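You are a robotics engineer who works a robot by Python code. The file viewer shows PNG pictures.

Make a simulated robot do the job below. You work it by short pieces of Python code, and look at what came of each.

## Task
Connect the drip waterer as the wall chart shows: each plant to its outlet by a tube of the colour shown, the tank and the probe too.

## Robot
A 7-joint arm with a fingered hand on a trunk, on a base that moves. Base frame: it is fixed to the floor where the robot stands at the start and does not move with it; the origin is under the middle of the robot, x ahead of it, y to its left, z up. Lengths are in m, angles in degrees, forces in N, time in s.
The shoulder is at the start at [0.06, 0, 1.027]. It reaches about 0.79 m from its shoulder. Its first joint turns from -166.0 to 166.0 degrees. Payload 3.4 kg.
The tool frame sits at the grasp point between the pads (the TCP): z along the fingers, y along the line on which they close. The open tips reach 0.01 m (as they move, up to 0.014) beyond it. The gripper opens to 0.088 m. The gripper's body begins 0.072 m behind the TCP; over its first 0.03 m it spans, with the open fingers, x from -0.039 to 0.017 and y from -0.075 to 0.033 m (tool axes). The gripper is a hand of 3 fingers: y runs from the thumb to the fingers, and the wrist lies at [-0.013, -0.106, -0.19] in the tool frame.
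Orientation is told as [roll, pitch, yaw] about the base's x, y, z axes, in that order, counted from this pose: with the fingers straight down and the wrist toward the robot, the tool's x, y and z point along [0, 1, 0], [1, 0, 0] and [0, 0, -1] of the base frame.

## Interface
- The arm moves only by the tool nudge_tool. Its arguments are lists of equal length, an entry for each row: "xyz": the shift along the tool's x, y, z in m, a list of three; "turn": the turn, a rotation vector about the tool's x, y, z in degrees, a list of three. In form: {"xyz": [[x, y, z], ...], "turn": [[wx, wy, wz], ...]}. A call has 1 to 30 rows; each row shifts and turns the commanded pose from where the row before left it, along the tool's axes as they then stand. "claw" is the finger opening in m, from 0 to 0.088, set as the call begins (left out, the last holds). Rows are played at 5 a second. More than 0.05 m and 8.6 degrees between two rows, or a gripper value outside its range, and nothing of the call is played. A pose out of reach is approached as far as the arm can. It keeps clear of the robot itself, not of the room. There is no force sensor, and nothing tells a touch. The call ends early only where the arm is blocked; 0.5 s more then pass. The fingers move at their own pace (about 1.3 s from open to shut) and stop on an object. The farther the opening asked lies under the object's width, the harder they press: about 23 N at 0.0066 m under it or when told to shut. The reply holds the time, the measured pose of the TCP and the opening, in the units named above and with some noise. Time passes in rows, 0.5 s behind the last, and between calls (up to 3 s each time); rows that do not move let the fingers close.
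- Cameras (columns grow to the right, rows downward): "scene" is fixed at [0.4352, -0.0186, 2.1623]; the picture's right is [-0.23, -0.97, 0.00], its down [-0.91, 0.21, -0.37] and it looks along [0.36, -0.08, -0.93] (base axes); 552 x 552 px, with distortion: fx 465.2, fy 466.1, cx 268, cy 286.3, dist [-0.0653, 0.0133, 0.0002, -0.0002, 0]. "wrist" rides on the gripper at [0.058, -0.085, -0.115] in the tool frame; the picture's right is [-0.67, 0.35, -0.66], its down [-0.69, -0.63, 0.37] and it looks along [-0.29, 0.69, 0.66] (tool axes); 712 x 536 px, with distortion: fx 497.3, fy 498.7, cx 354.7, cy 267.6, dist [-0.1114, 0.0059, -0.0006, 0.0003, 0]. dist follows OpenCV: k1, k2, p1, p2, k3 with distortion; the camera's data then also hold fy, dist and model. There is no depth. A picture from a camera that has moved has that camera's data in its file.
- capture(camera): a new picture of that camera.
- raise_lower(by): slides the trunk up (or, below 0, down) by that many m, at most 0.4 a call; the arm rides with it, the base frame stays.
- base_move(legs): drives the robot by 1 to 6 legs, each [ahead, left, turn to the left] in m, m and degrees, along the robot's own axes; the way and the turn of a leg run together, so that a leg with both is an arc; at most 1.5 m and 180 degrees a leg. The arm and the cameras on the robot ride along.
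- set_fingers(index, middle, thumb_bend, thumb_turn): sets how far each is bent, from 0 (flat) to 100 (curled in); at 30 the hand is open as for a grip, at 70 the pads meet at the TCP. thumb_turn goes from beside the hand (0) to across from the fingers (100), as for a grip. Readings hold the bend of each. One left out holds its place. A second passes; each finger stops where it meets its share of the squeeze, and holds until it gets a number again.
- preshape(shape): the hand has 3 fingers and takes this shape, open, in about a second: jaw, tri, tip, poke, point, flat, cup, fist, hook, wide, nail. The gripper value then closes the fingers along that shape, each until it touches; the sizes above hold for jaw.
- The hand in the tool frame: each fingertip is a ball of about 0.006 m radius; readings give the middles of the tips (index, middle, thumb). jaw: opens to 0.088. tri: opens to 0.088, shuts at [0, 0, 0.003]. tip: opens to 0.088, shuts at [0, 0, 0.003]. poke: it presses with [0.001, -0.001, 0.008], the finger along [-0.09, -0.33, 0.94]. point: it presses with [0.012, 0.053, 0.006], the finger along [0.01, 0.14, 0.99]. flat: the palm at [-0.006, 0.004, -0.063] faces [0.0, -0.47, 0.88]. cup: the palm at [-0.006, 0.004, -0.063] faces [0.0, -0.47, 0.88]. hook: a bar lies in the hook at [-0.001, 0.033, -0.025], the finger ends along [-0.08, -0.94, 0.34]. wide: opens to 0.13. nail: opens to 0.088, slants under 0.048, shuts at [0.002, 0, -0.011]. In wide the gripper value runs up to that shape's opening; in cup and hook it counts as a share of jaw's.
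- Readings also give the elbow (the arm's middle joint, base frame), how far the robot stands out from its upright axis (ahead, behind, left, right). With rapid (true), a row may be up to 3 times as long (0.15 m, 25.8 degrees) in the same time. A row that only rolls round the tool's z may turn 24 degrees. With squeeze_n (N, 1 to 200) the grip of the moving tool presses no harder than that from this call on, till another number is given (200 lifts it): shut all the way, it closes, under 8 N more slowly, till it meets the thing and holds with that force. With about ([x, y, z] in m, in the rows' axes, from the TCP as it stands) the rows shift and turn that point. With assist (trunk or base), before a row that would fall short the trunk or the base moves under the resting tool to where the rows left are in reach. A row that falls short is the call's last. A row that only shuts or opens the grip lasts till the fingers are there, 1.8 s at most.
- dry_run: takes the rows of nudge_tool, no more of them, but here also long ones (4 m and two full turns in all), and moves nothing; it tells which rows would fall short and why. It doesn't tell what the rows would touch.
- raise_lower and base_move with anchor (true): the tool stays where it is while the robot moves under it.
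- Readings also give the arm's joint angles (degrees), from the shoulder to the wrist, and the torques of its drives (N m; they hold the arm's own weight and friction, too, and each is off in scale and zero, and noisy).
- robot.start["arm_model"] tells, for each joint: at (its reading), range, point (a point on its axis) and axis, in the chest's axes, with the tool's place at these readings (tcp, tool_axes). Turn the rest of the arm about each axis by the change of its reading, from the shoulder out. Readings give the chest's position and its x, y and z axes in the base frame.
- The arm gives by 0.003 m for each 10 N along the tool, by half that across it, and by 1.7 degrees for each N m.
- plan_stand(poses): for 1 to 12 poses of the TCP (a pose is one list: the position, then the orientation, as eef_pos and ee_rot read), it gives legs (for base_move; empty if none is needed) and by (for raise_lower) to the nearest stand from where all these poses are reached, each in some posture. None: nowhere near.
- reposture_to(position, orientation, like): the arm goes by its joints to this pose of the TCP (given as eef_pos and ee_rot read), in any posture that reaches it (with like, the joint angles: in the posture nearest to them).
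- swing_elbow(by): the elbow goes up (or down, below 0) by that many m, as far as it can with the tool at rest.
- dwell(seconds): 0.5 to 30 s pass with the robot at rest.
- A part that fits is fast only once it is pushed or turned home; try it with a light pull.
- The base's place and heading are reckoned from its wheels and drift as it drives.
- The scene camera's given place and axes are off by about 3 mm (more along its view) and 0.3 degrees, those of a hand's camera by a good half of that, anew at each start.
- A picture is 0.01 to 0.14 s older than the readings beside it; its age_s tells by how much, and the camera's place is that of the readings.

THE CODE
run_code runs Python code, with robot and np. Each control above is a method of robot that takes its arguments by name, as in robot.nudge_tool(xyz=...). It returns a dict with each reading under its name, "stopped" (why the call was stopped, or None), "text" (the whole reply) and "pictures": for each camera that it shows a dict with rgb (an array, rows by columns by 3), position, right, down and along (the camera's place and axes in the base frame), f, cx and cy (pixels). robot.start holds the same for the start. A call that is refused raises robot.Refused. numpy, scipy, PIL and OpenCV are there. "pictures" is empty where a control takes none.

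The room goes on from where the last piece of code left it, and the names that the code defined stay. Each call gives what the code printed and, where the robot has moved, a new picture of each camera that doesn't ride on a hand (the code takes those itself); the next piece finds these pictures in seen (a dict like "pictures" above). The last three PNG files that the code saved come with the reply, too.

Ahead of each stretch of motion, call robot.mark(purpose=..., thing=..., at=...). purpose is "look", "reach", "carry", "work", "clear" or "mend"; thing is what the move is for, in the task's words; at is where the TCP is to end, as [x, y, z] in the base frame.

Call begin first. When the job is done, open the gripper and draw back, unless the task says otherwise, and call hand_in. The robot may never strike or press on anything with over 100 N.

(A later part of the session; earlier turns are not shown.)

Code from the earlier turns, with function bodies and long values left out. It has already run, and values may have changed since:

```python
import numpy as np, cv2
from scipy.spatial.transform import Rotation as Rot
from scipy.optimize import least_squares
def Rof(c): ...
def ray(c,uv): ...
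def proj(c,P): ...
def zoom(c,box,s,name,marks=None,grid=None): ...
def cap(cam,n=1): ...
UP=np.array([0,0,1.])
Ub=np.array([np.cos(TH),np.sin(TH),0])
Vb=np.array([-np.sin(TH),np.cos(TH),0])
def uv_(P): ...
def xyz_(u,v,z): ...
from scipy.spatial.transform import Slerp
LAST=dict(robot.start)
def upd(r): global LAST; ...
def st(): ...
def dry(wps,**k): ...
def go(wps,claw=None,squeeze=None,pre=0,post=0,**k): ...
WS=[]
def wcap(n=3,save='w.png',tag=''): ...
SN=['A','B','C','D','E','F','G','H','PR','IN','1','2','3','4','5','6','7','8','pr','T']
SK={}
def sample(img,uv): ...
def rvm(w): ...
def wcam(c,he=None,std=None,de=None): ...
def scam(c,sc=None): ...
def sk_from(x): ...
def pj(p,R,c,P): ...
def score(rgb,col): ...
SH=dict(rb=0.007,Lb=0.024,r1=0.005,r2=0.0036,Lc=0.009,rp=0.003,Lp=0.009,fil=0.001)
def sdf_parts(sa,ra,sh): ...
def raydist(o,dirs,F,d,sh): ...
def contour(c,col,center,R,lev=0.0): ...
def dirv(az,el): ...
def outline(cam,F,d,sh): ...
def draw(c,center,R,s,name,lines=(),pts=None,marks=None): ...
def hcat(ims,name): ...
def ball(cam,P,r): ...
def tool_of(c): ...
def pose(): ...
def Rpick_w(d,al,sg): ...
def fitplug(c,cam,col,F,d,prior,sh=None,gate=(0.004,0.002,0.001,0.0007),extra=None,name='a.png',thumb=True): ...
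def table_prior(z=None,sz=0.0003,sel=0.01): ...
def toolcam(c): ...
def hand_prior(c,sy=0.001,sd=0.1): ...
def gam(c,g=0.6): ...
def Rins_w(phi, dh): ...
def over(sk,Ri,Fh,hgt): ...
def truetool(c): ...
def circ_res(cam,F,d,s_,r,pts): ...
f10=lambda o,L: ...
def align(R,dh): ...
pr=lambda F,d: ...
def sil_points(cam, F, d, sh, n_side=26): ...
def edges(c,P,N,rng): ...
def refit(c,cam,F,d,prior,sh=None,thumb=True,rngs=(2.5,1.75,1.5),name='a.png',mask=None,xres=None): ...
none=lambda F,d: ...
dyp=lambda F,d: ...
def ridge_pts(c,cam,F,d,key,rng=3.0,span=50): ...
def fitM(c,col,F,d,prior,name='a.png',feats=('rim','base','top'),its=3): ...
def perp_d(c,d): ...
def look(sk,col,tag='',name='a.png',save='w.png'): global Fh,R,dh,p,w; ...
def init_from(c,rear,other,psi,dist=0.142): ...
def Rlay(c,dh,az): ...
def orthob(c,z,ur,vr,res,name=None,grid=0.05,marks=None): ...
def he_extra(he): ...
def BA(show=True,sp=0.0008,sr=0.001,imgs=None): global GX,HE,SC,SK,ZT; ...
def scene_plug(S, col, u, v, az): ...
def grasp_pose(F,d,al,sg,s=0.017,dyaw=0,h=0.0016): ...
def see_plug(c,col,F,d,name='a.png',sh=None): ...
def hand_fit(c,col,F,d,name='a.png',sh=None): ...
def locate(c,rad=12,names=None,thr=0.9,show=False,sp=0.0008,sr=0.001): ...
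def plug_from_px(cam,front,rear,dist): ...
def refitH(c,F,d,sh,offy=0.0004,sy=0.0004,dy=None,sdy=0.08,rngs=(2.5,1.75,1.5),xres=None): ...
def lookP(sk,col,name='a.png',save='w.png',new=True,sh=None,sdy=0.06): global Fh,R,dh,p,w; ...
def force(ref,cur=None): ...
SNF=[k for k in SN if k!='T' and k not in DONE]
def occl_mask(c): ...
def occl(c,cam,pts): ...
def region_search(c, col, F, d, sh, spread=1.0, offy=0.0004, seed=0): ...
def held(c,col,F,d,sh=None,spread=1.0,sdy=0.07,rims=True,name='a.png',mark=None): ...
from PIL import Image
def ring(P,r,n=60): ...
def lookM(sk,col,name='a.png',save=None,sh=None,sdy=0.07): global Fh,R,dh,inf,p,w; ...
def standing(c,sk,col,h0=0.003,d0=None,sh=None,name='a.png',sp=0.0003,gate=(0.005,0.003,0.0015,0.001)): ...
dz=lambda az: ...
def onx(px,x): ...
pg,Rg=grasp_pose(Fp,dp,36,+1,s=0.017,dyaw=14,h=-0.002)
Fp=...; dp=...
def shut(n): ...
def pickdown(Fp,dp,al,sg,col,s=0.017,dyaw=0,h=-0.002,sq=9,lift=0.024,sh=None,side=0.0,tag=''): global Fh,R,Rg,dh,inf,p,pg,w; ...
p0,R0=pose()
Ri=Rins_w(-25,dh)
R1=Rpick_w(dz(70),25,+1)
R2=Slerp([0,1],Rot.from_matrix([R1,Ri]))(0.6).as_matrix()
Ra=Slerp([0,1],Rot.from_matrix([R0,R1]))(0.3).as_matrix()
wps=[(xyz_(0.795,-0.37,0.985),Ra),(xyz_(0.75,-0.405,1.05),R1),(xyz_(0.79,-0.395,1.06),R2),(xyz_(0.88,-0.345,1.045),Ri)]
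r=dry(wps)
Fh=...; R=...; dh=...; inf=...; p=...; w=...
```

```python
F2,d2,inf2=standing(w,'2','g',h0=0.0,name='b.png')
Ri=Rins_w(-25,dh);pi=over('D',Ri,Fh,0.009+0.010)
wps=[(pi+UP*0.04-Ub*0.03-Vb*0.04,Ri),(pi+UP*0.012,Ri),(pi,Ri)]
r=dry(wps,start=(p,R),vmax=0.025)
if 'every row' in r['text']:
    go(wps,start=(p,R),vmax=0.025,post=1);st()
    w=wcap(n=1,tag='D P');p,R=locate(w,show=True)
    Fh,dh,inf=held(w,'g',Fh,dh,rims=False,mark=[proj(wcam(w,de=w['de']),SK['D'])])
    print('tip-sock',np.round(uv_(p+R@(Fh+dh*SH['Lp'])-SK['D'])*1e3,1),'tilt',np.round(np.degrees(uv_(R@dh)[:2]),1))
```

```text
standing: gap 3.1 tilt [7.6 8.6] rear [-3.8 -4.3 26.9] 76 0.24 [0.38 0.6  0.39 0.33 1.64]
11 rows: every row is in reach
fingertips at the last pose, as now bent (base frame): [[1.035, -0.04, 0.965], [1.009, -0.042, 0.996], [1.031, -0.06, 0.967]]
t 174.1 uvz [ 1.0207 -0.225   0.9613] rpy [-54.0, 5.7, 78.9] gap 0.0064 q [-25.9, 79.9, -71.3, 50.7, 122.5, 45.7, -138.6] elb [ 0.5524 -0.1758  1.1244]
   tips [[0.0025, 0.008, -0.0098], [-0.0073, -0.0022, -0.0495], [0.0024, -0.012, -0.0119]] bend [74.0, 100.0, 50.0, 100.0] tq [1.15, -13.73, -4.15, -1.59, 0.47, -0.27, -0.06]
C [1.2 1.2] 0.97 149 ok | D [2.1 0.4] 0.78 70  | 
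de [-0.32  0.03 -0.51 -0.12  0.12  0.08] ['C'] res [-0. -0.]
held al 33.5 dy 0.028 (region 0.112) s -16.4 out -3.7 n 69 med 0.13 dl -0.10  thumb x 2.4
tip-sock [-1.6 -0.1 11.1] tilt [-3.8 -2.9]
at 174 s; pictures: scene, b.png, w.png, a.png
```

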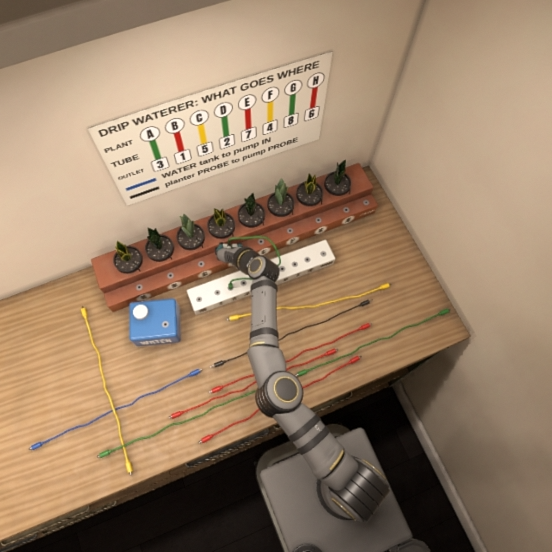

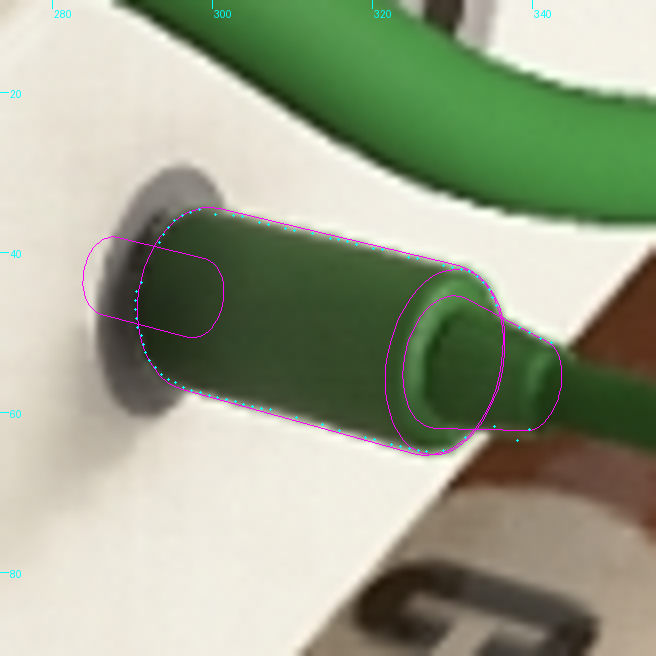

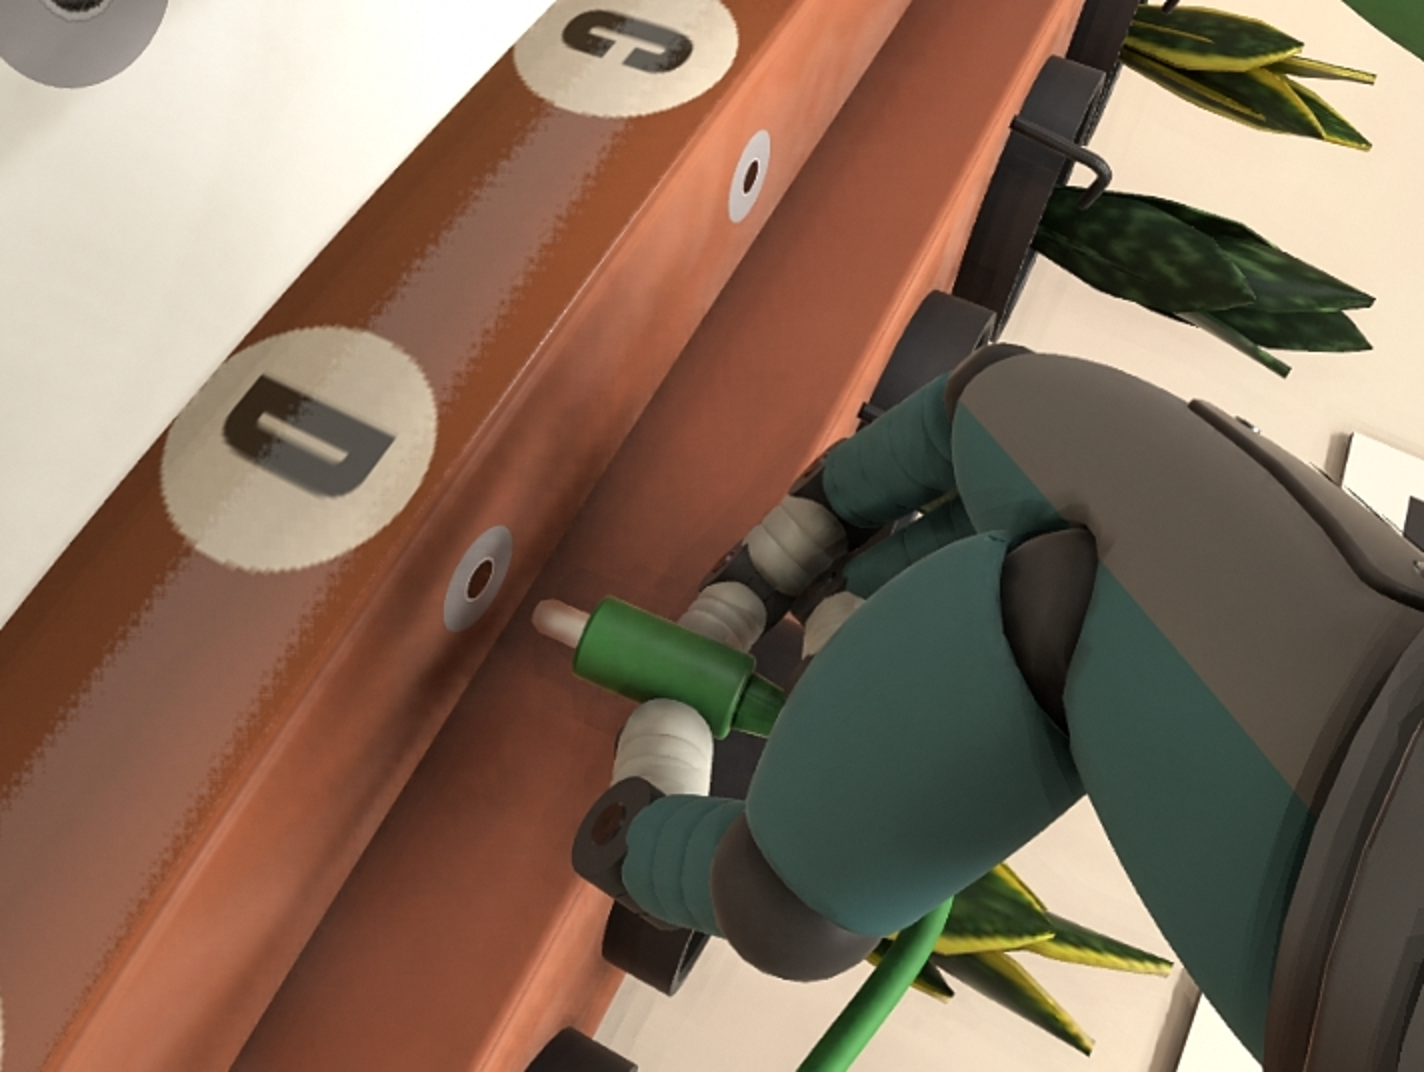

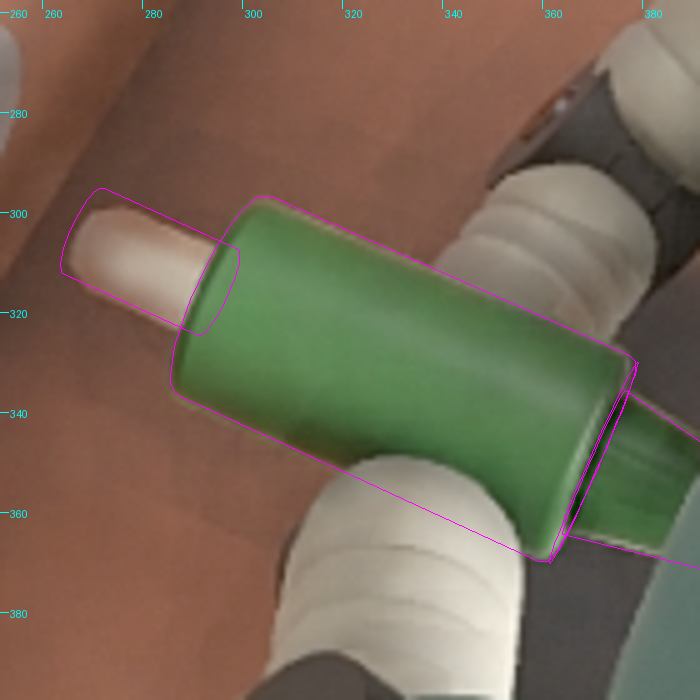

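```python
S=scam(cap('scene',6));cam=wcam(w,de=w['de']);print(uv_(cam['position']),uv_(p+R@np.array([-0.008,-0.067,-0.12])))
zoom(S,(205,225,305,315),11,'a.png',marks=[proj(S,cam['position']),proj(S,p+R@np.array([-0.008,-0.067,-0.12])),proj(S,SK['D']),proj(S,SK['2'])])
```

```text
[ 0.8696 -0.2594  0.9931] [ 0.9137 -0.2483  1.0451]
at 174 s; pictures: a.png
```

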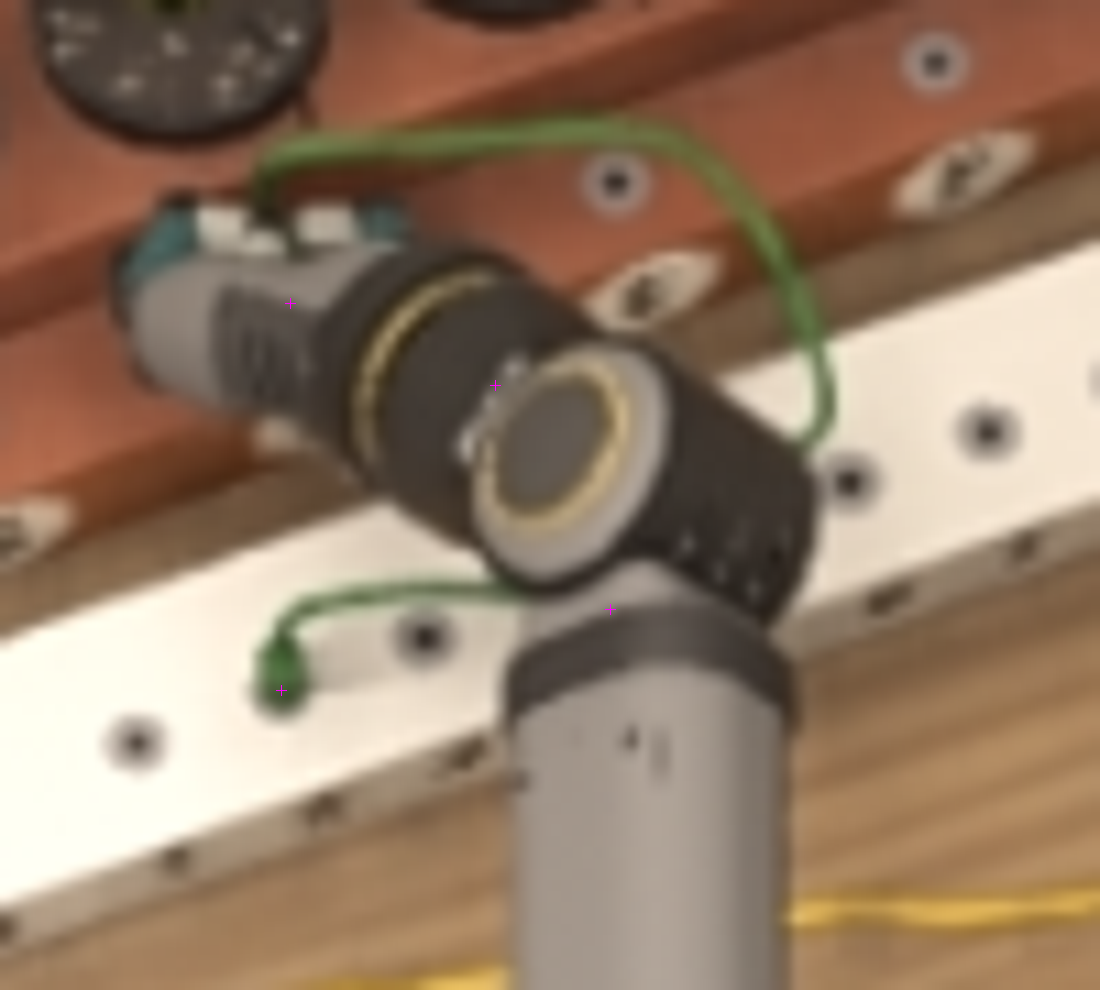

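```python
def lookQ(sk,col,name='a.png',save=None,sh=None,sdy=0.07,thr=0.9):
    # look at the held plug over a socket, either grip
    global w,p,R,Fh,dh,inf,TS,TILT
    sh=sh or SH
    w=wcap(n=1,tag=sk+' Q',save=save);p,R=locate(w,thr=thr)
    cam=wcam(w,de=w['de'])
    Fh,dh,inf=held(w,col,Fh,dh,sh=sh,sdy=sdy,name=None,spread=0.7)
    tc=toolcam(w);rh=0.0022 if sk in('PR','pr') else 0.0033
    if name: draw(gam(w,0.7),proj(tc,Fh-dh*0.002),80,5,name,list(outline(tc,Fh,dh,sh))+[proj(cam,ring(SK[sk],0.009)),proj(cam,ring(SK[sk],rh))])
    TS=uv_(p+R@(Fh+dh*sh['Lp'])-SK[sk]);TILT=np.degrees(uv_(R@dh)[:2]);mid=(w['tips'][0]+w['tips'][2])/2
    print(list(w['obs']),'tip-sock',np.round(TS*1e3,1),'tilt',np.round(TILT,1),'axis at pinch',np.round(uv_(p+R@(Fh+dh*inf['s'])-SK[sk])*1e3,1),'t',LAST['clock'])
robot.mark(purpose='work',thing='green tube plug into plant D',at=list(map(float,over('D',Ri,Fh,0))))
Ri=align(R,dh);pi=over('D',Ri,Fh,0.009+0.0015)
go([(pi+UP*0.003,Ri),(pi,Ri)],start=(p,R),vmax=0.006,post=1);st()
lookQ('D','g',thr=0.75);REF=dict(LAST)
```

```text
t 175.1 uvz [ 1.0192 -0.2262  0.9531] rpy [-56.6, 1.9, 78.8] gap 0.0064 q [-27.1, 79.6, -68.0, 55.9, 131.6, 45.1, -148.9] elb [ 0.5492 -0.1684  1.1214]
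   tips [[0.0025, 0.008, -0.0098], [-0.0073, -0.0022, -0.0495], [0.0024, -0.012, -0.0119]] bend [74.0, 100.0, 50.0, 100.0] tq [0.72, -14.06, -4.5, -1.69, 0.52, -0.05, -0.05]
held al 33.3 dy 0.021 (region 0.025) s -16.4 out -4.0 n 48 med 0.20 dl -0.14  thumb x 2.4
['C'] tip-sock [-2.8 -1.5  2. ] tilt [-0.4 -0.5] axis at pinch [-2.7 -1.3 27.4] t 175.1
at 175 s; pictures: scene, a.png
```

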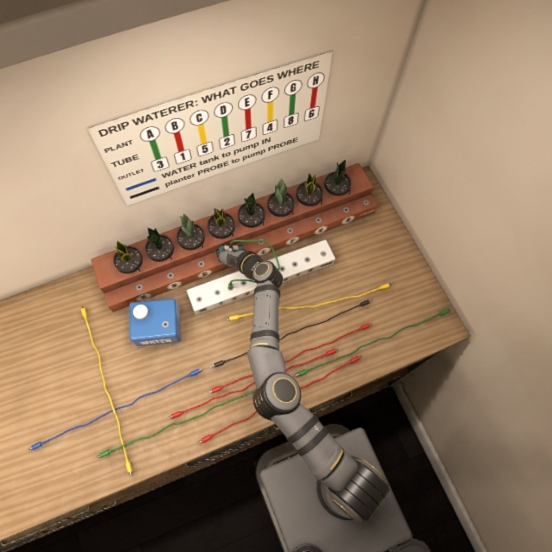

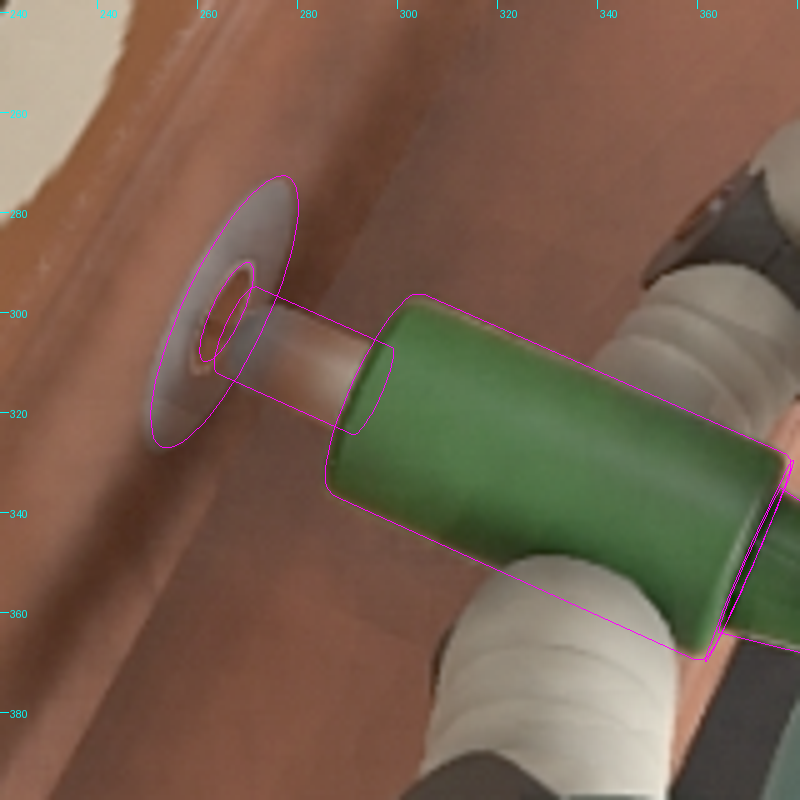

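```python
def plug_mask(c,F,d,sh,grow=3):
    tc=toolcam(c);m=np.zeros(c['rgb'].shape[:2],np.uint8);a=np.cross(d,[0,1.,0]);a/=np.linalg.norm(a);b=np.cross(d,a);ang=np.linspace(0,6.283,20);cs=np.outer(np.cos(ang),a)+np.outer(np.sin(ang),b)
    for s1,s2,r_ in ((0,-sh['Lb']-0.02,sh['rb']),(0,sh['Lp'],sh['rp'])):
        u=proj(tc,np.r_[F+d*s1+cs*r_,F+d*s2+cs*r_]);cv2.fillConvexPoly(m,cv2.convexHull(np.round(u).astype(np.int32)),1)
    return cv2.dilate(m,np.ones((2*grow+1,2*grow+1),np.uint8))
RW=0.009
def ring_pts(c,cam,k,rng,pm=None):
    H,W=c['rgb'].shape[:2];Q=(SK[k]-cam['position'])@Rof(cam)
    if Q[2]<0.04 or np.hypot(Q[0],Q[1])/Q[2]>1.0 or np.linalg.norm(Q)>0.26: return np.zeros((0,2))
    a=np.linspace(0,2*np.pi,48,endpoint=False);cs=np.outer(np.cos(a),Ub)+np.outer(np.sin(a),Vb)
    P=proj(cam,SK[k]+RW*cs);T=np.roll(P,-1,0)-np.roll(P,1,0);N=np.c_[T[:,1],-T[:,0]];N/=np.linalg.norm(N,axis=1)[:,None]
    if np.mean(((P-P.mean(0))*N).sum(1))<0: N=-N
    if np.linalg.svd(P-P.mean(0))[1][1]/np.sqrt(24)<5: return np.zeros((0,2))
    ok=(P[:,0]>5)&(P[:,0]<W-6)&(P[:,1]>5)&(P[:,1]<H-6)
    if ok.sum()<6: return np.zeros((0,2))
    P,N=P[ok],N[ok];E_,b,ok=edges(c,P,N,rng)
    for off in (-3,0,3):
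        X=P+N*off;ok&=~occl(c,cam,X)
        if pm is not None: ok&=pm[np.clip(X[:,1]+.5,0,H-1).astype(int),np.clip(X[:,0]+.5,0,W-1).astype(int)]==0
    ci=sample(c['rgb'].astype(np.float32),E_-N*2.2);sat=(ci.max(1)-ci.min(1))/(ci.mean(1)+5);ok&=sat<0.42
    return E_[ok]
def locate2(c,held_=None,sp=0.0008,sr=0.001,show=False,names=None,rad=12):
    locate(c,rad=rad);pm=plug_mask(c,*held_) if held_ else None;cam0=wcam(c);Rc=Rof(cam0);ks=list(c['obs']);de=c['de'].copy()
    for rng in (3.0,1.75):
        cam=wcam(c,de=de);pts={k:ring_pts(c,cam,k,rng,pm) for k in (names or SN) if k!='T'};pts={k:v for k,v in pts.items() if len(v)>=6}
        loc={k:ray(cam0,v) for k,v in pts.items()}
        def rr(x,k):
            o=cam0['position']+x[:3];D=loc[k]@rvm(x[3:6]).T;t=(SK[k][2]-o[2])/D[:,2];X=o+t[:,None]*D-SK[k];rad_=np.linalg.norm(X,axis=1);n=X/rad_[:,None]
            g=np.linalg.norm(n-np.outer((n*D).sum(1)/D[:,2],UP),axis=1);return (rad_-RW)/g/t*497-x[6]
        def fn(x):
            out=[x[:6]/np.r_[[sp]*3,[sr]*3],[x[6]/0.25]]
            if ks: out.append(((pj(cam0['position']+x[:3],rvm(x[3:6])@Rc,c,np.array([SK[k] for k in ks]))-np.array([c['obs'][k] for k in ks]))/0.4).ravel())
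            for k in pts:
                r=rr(x,k)/0.35;out.append(0.35*np.sign(r)*np.sqrt(2.25*np.log1p((r/1.5)**2)))
            return np.concatenate(out)
        o=least_squares(fn,np.r_[de,0],x_scale=[1e-3]*6+[0.2],loss='soft_l1',f_scale=3);de=o.x[:6]
    c['de']=de;c['rings']=pts
    if show:
        sd=np.sqrt(np.diag(np.linalg.inv(o.jac.T@o.jac)));print('de',np.round(de*1e3,2),'sd',np.round(sd[:3]*1e3,2),'bias %.2f'%o.x[6],ks,{k:(len(v),round(float(np.median(np.abs(rr(o.x,k)))),2)) for k,v in pts.items()})
    return truetool(c)
for i in (-2,-1):
    c=WS[i];p,R=locate2(c,(Fh,dh,SH),show=True);print(uv_(p),'tip-sock',np.round(uv_(p+R@(Fh+dh*SH['Lp'])-SK['D'])*1e3,1))
cam=wcam(w,de=w['de']);draw(gam(w,0.7),proj(cam,SK['D']),40,10,'a.png',[proj(cam,ring(SK['D'],0.009)),proj(cam,ring(SK['D'],0.0033))],w['rings'].get('D'))
# calibration on the seated pictures
for i,sk in ((42,'2'),(43,'2'),(40,'2')):
    c=WS[i];SNF.append('2');a=np.radians(38);d0=np.array([np.cos(a),0,np.sin(a)]);mid=(c['tips'][0]+c['tips'][2])/2
    F_,d_,_=held(c,'g',mid+d0*0.017,d0,rims=False,name=None);p_,R_=locate2(c,(F_,d_,SH),show=True);SNF.remove('2')
    print(i,'tip-sock',np.round(uv_(p_+R_@(F_+d_*SH['Lp'])-SK[sk])*1e3,1),np.round(np.degrees(uv_(R_@d_)[:2]),1),'view',np.round(uv_(SK[sk]-wcam(c)['position']),3))
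```

```text
de [-0.82 -0.53 -0.06 -0.71 -0.16 -0.23] sd [0.11 0.14 0.18] bias 0.03 ['C'] {'C': (48, 0.05), 'D': (48, 0.11), '3': (13, 0.09)}
[ 1.0205 -0.2264  0.9623] tip-sock [-2.6 -0.7 11.6]
de [ 0.29  0.86  0.19 -0.54 -0.11  0.37] sd [0.13 0.11 0.19] bias 0.01 ['C'] {'C': (48, 0.06), 'D': (30, 0.12), '3': (22, 0.04)}
[ 1.0195 -0.2277  0.9535] tip-sock [-2.2 -1.   2. ]
held al 27.5 dy 0.040 (region 0.070) s -15.9 out 2.8 n 63 med 0.12 dl -0.06  thumb x 1.6
de [ 0.51  0.8  -0.07 -0.3   0.67 -2.76] ['1', '3', '4', '5', 'D'] res [ 0.3 -0.6 -0.2  0.4  0.3 -0.3  0.3 -0.  -4.7  1.7]
de [ 0.23  0.77  0.21  1.03  0.68 -1.79] sd [0.25 0.14 0.13] bias -0.07 ['1', '3', '4', '5', 'D'] {'IN': (23, 0.14), '1': (42, 0.18)}
42 tip-sock [ 0.7 -0.7 -9.2] [-0.8 -1. ] view [ 0.112 -0.097 -0.019]
held al 25.3 dy 0.063 (region 0.141) s -17.6 out 2.6 n 64 med 0.16 dl -0.09  thumb x 3.3
de [ 0.79  0.14 -0.34 -1.21  4.53  0.38] ['1', '3', '4', '5', 'D'] res [-0.   0.2  0.3  0.   0.5 -0.2 -0.   0.9 -5.9 -2.6]
de [ 0.95  0.02 -0.36  0.14  2.66  0.03] sd [0.22 0.12 0.18] bias -0.15 ['1', '3', '4', '5', 'D'] {'IN': (19, 0.06), '1': (43, 0.24)}
43 tip-sock [ 0.5 -0.3 -9.5] [-0.5  1.5] view [ 0.114 -0.097 -0.023]
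held al 30.5 dy 0.054 (region 0.095) s -17.8 out 2.9 n 63 med 0.14 dl -0.15  thumb x 1.7
de [0.79 0.76 0.02 1.05 0.75 0.93] sd [0.18 0.11 0.12] bias -0.16 ['C', 'F', '1', '3', '4', '5'] {'IN': (18, 0.19), '1': (48, 0.16), '2': (32, 0.1)}
40 tip-sock [ 1.3 -0.8 -2.6] [ 0.5 -3.6] view [ 0.113 -0.099 -0.028]
at 175 s; pictures: a.png
```

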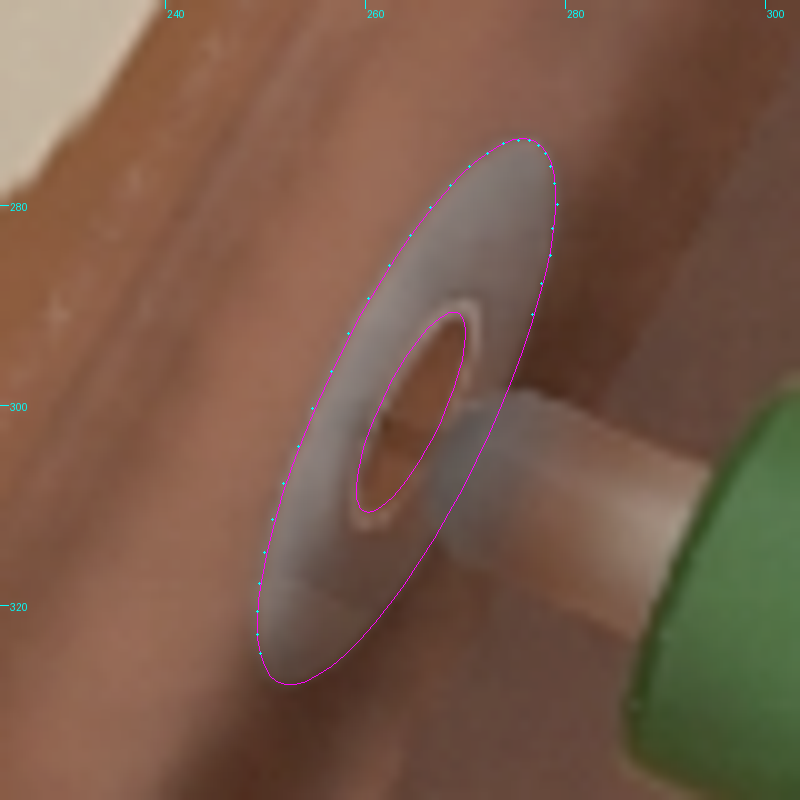

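```python
def lookQ(sk,col,name='a.png',save=None,sh=None,sdy=0.07):
    # look at the held plug over a socket, either grip
    global w,p,R,Fh,dh,inf,TS,TILT,AP
    sh=sh or SH
    w=wcap(n=1,tag=sk+' Q',save=save)
    Fh,dh,inf=held(w,col,Fh,dh,sh=sh,sdy=sdy,name=None,spread=0.7)
    p,R=locate2(w,(Fh,dh,sh));cam=wcam(w,de=w['de'])
    tc=toolcam(w);rh=0.0022 if sk in('PR','pr') else 0.0033
    if name: draw(gam(w,0.7),proj(tc,Fh-dh*0.004),80,5,name,list(outline(tc,Fh,dh,sh))+[proj(cam,ring(SK[sk],0.009))],w['rings'].get(sk))
    TS=uv_(p+R@(Fh+dh*sh['Lp'])-SK[sk]);TILT=np.degrees(uv_(R@dh)[:2]);AP=uv_(p+R@(Fh+dh*inf['s'])-SK[sk])
    print(list(w['obs']),{k:len(v) for k,v in w['rings'].items()},'tip-sock',np.round(TS*1e3,1),'tilt',np.round(TILT,1),'axis at pinch',np.round(AP*1e3,1),'t',LAST['clock'])
p,R=truetool(w);pi=p+Ub*0.0022+Vb*0.0010
go([(pi-UP*0.001,R),(pi-UP*0.009,R)],start=(p,R),vmax=0.004,post=1);st();print(force(REF))
lookQ('D','g')
```

```text
t 177.0 uvz [ 1.0232 -0.2251  0.9433] rpy [-56.5, 2.0, 78.9] gap 0.0002 q [-26.3, 80.7, -67.2, 54.3, 132.2, 44.2, -149.3] elb [ 0.551  -0.1717  1.1182]
   tips [[0.0028, 0.0026, -0.0087], [-0.0073, -0.0044, -0.0387], [0.0009, -0.0054, -0.0086]] bend [75.0, 93.0, 58.0, 100.0] tq [1.28, -14.13, -4.57, -1.85, 0.42, -0.07, -0.01]
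[-0.9 -0.4  0.2]
held al 37.4 dy 0.022 (region -0.102) s -0.4 out -10.3 n 8 med 0.14 dl 0.00  thumb x 0.9
['C'] {'D': 21, '3': 24} tip-sock [-3.   1.9  6.7] tilt [ 3.4 -2. ] axis at pinch [-3.5  2.2 16.2] t 177.0
at 177 s; pictures: scene, a.png
```

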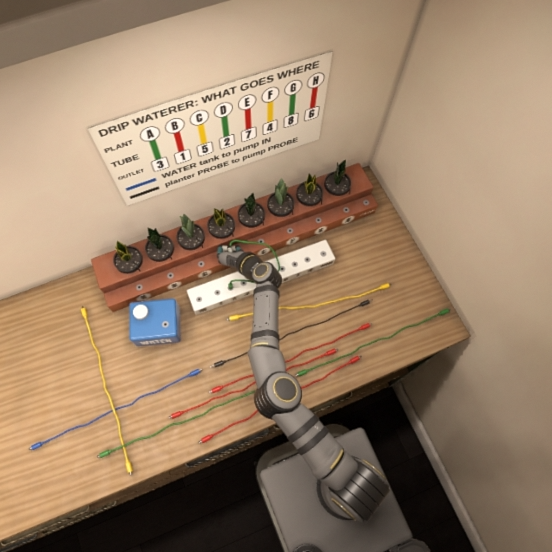

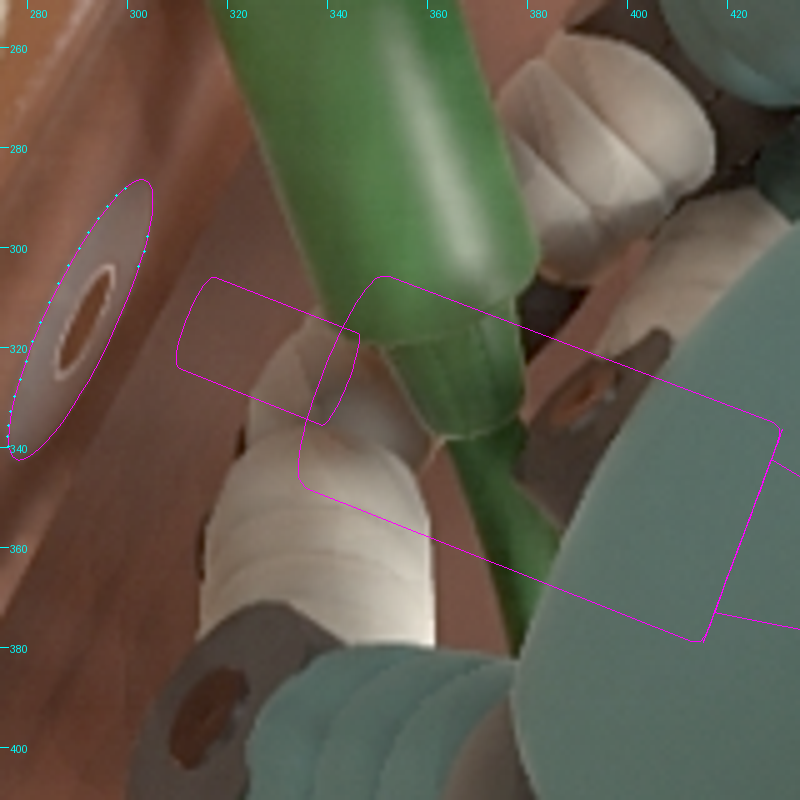

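```python
Image.fromarray(gam(w,0.75)['rgb'].astype(np.uint8) if isinstance(gam(w,0.75),dict) else gam(w,0.75)).resize((1424,1072),Image.BICUBIC).save('w.png')
S=scam(cap('scene',6));zoom(S,(205,225,305,315),11,'a.png')
```

```text
at 179 s; pictures: w.png, a.png
```

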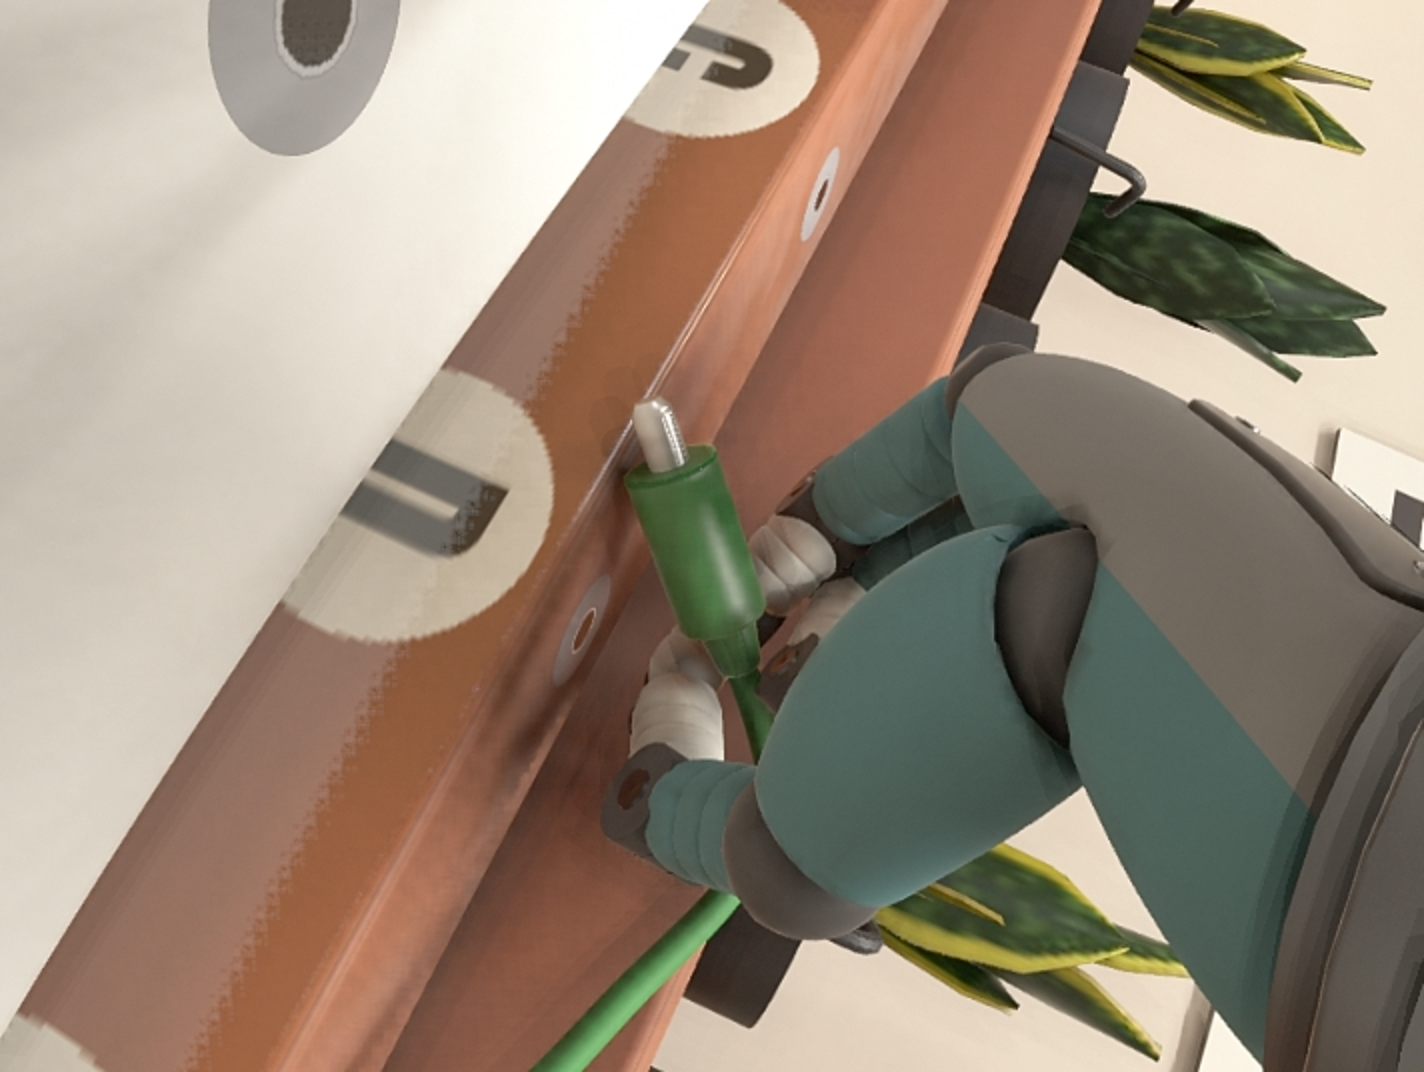

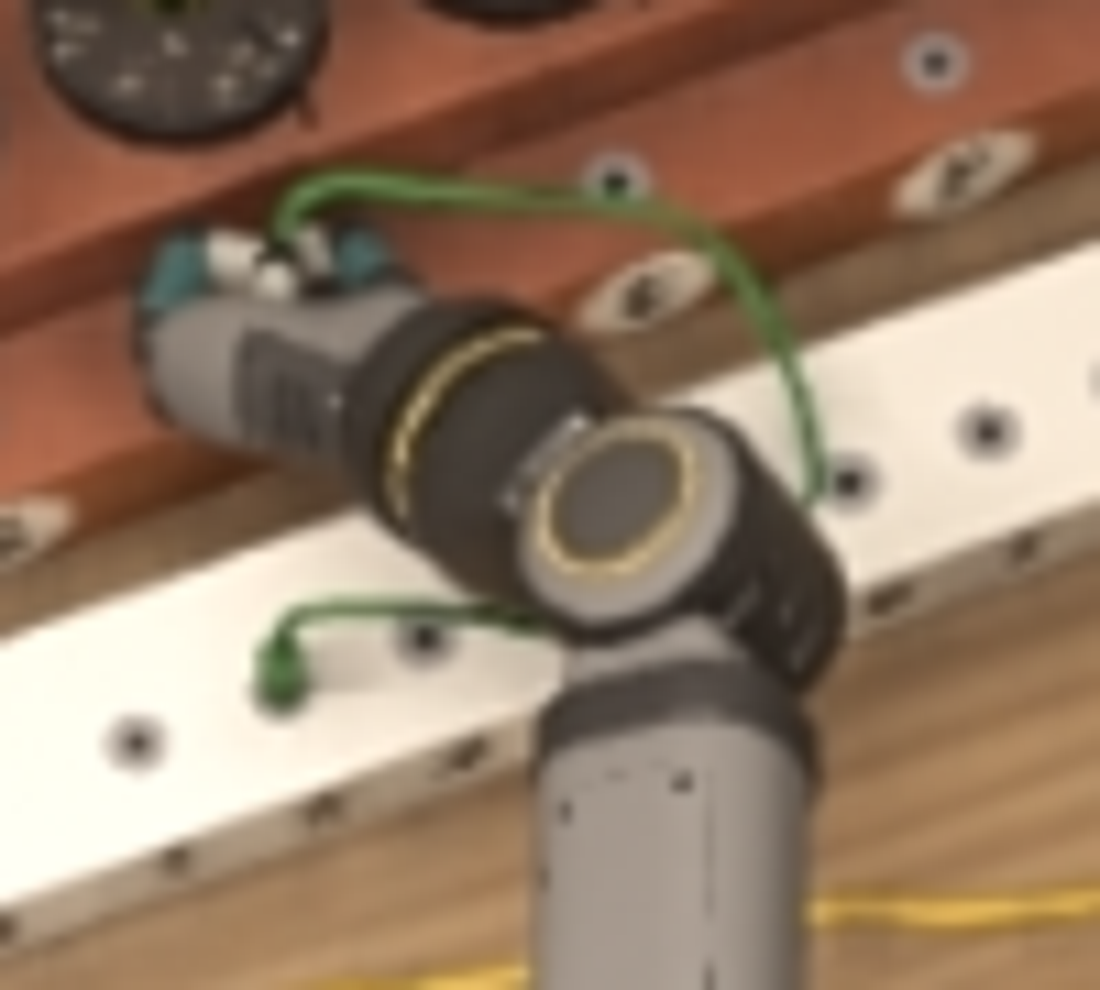

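```python
p0,R0=pose();Rl=Rpick_w(dz(-50),30,+1)
Rb=Rpick_w(dz(10),30,+1)
wps=[(p0+UP*0.035-Ub*0.015-Vb*0.008,R0),(xyz_(0.88,-0.345,1.04),R0),(xyz_(0.80,-0.395,1.05),R2),(xyz_(0.77,-0.41,1.03),R1),(xyz_(0.79,-0.45,0.975),Rb),(xyz_(0.81,-0.495,0.915),Rl)]
r=dry(wps)
```

```text
20 rows: every row is in reach
fingertips at the last pose, as now bent (base frame): [[0.878, -0.35, 0.923], [0.86, -0.329, 0.95], [0.879, -0.343, 0.922]]
at 181 s; pictures: scene
```

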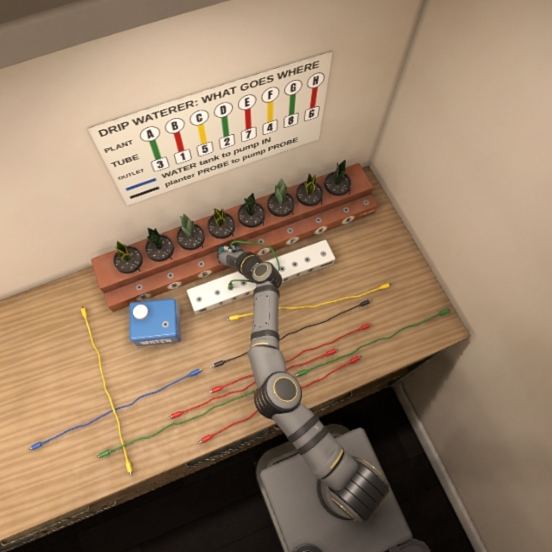

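```python
robot.mark(purpose='mend',thing='green tube plug, back to the bench',at=list(map(float,wps[-1][0])))
go(wps[:2],vmax=0.03);st()
w=wcap(n=1,tag='leash')
S=scam(cap('scene',4));zoom(S,(205,225,345,345),8,'a.png')
```

```text
t 183.9 uvz [ 0.881  -0.3443  1.0388] rpy [-56.6, 1.9, 78.8] gap 0.0002 q [-36.7, 58.7, -79.1, 99.2, 125.4, 71.7, -166.6] elb [ 0.5047 -0.1479  1.2162]
   tips [[0.0027, 0.0033, -0.0101], [-0.0067, -0.0016, -0.0482], [-0.0011, -0.004, -0.0106]] bend [76.0, 100.0, 57.0, 100.0] tq [1.35, -10.1, -5.93, -2.18, 0.54, 0.2, -0.01]
at 185 s; pictures: scene, w.png, a.png
```

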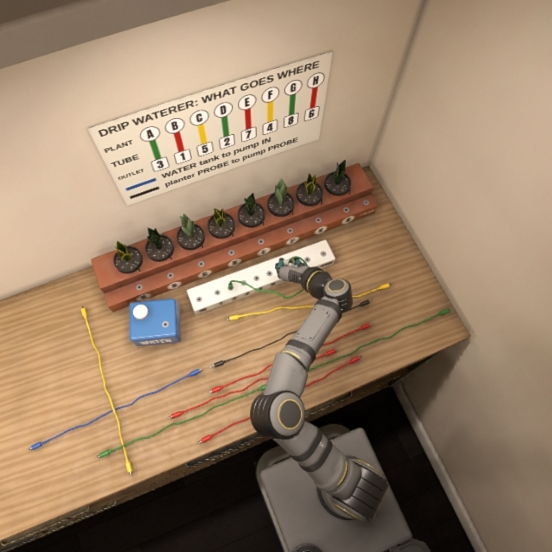

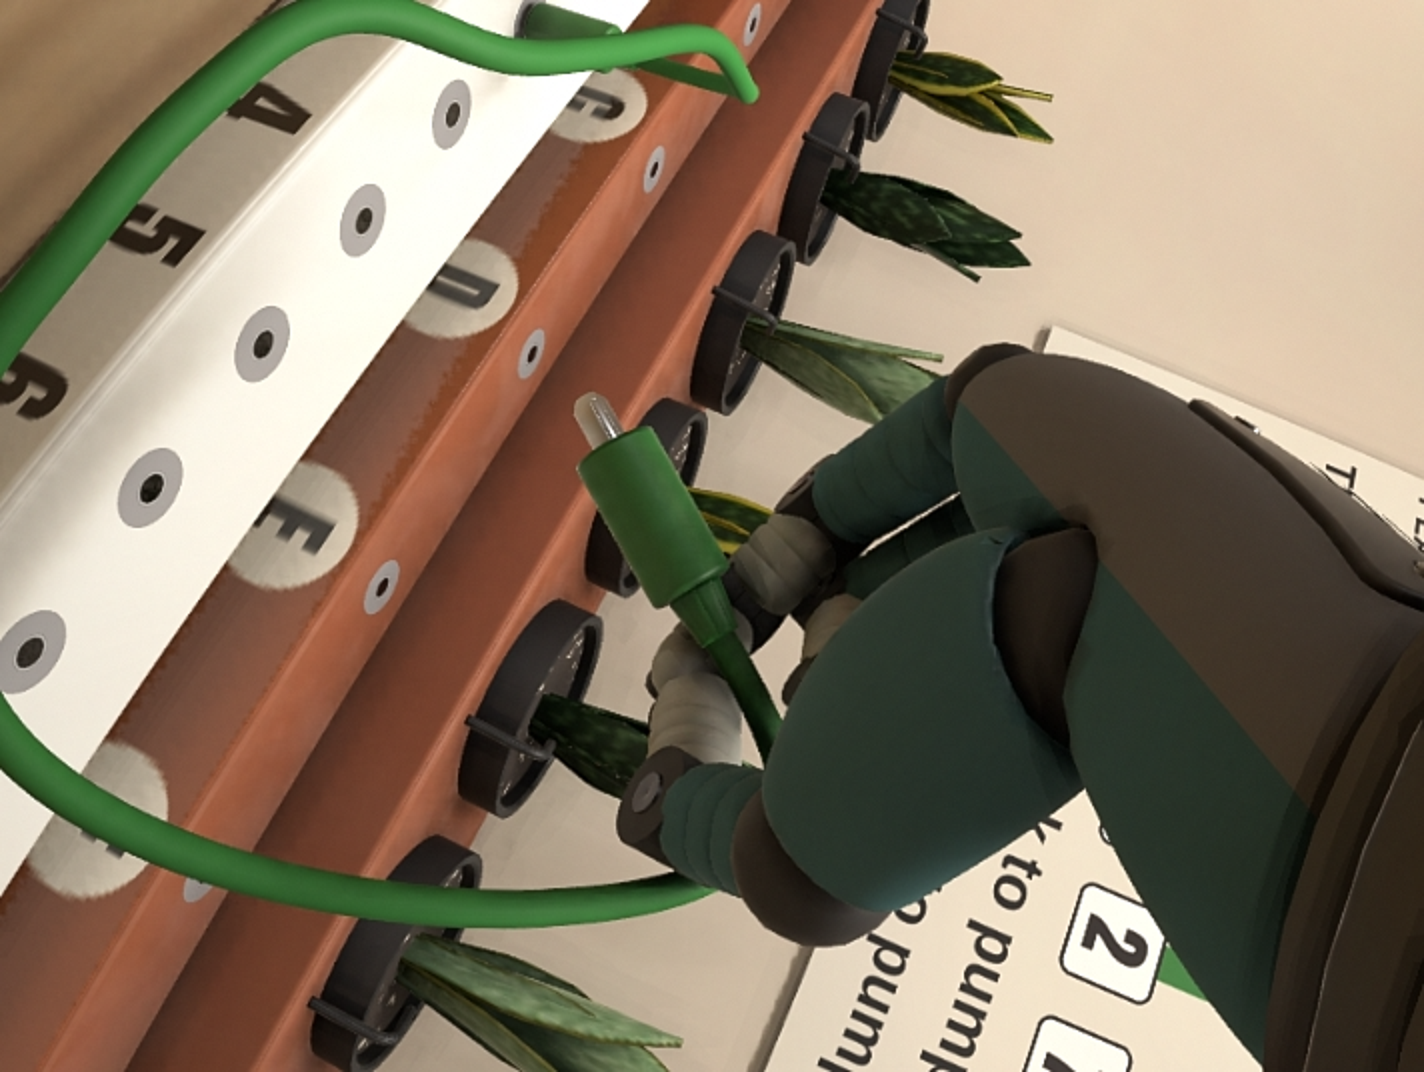

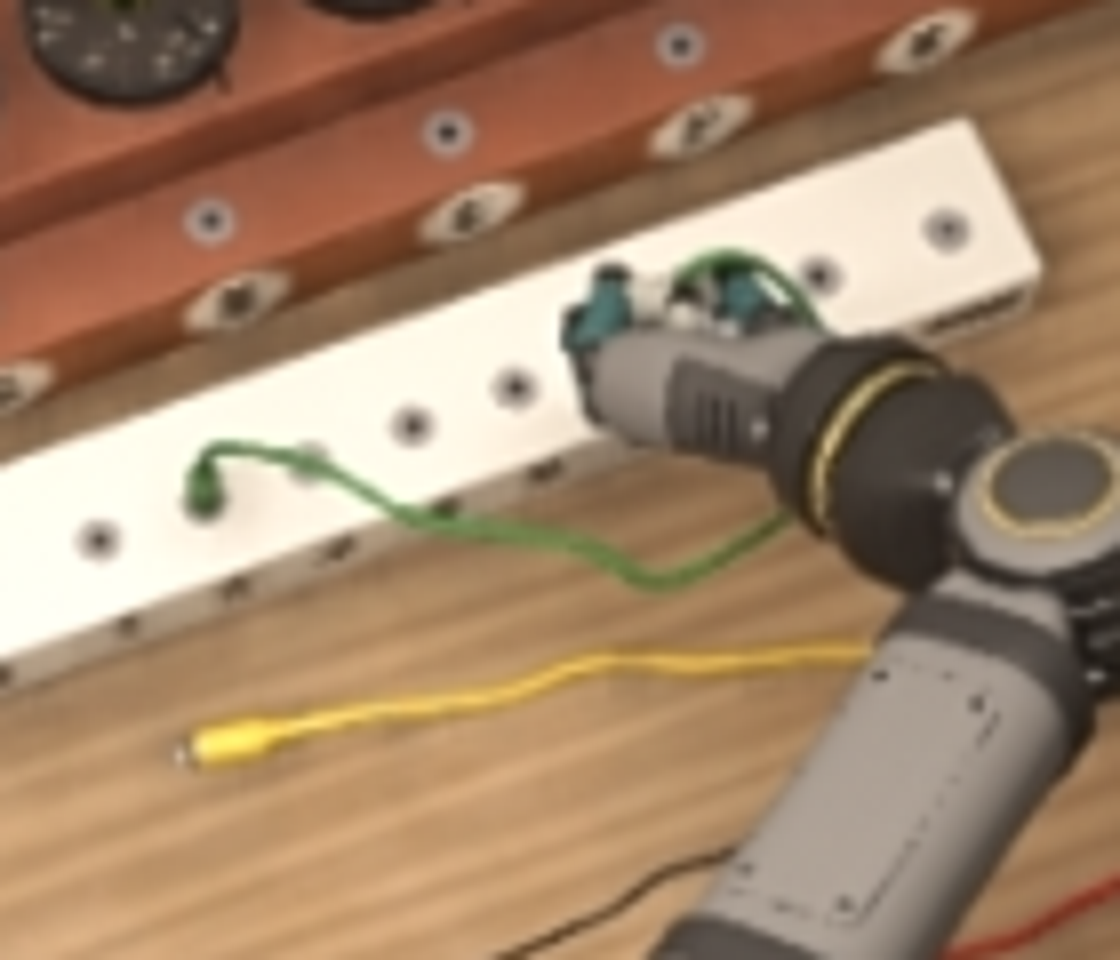

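```python
wps=[(xyz_(0.81,-0.385,1.04),R2),(xyz_(0.78,-0.40,1.02),R1),(xyz_(0.795,-0.44,0.97),Rb),(xyz_(0.812,-0.485,0.905),Rl)]
r=dry(wps)
if 'every row' in r['text']:
    go(wps,post=1);st()
    w=wcap(n=1,tag='leash down')
    S=scam(cap('scene',4));orthob(S,0.885,(0.55,1.05),(-0.76,0.0),0.0006,'a.png')
```

```text
17 rows: every row is in reach
fingertips at the last pose, as now bent (base frame): [[0.879, -0.339, 0.913], [0.861, -0.317, 0.941], [0.881, -0.331, 0.911]]
t 194.8 uvz [ 0.8135 -0.4822  0.9021] rpy [29.8, 0.3, -130.3] gap 0.0002 q [-25.0, 95.6, -94.1, 61.0, 52.8, 76.7, 119.2] elb [ 0.5554 -0.1808  1.0625]
   tips [[0.0028, 0.0023, -0.0105], [-0.0067, -0.0016, -0.0482], [-0.0011, -0.004, -0.0106]] bend [76.0, 100.0, 57.0, 100.0] tq [1.67, -12.88, -5.74, 0.87, -0.51, -0.05, 0.02]
at 196 s; pictures: scene, w.png, a.png
```

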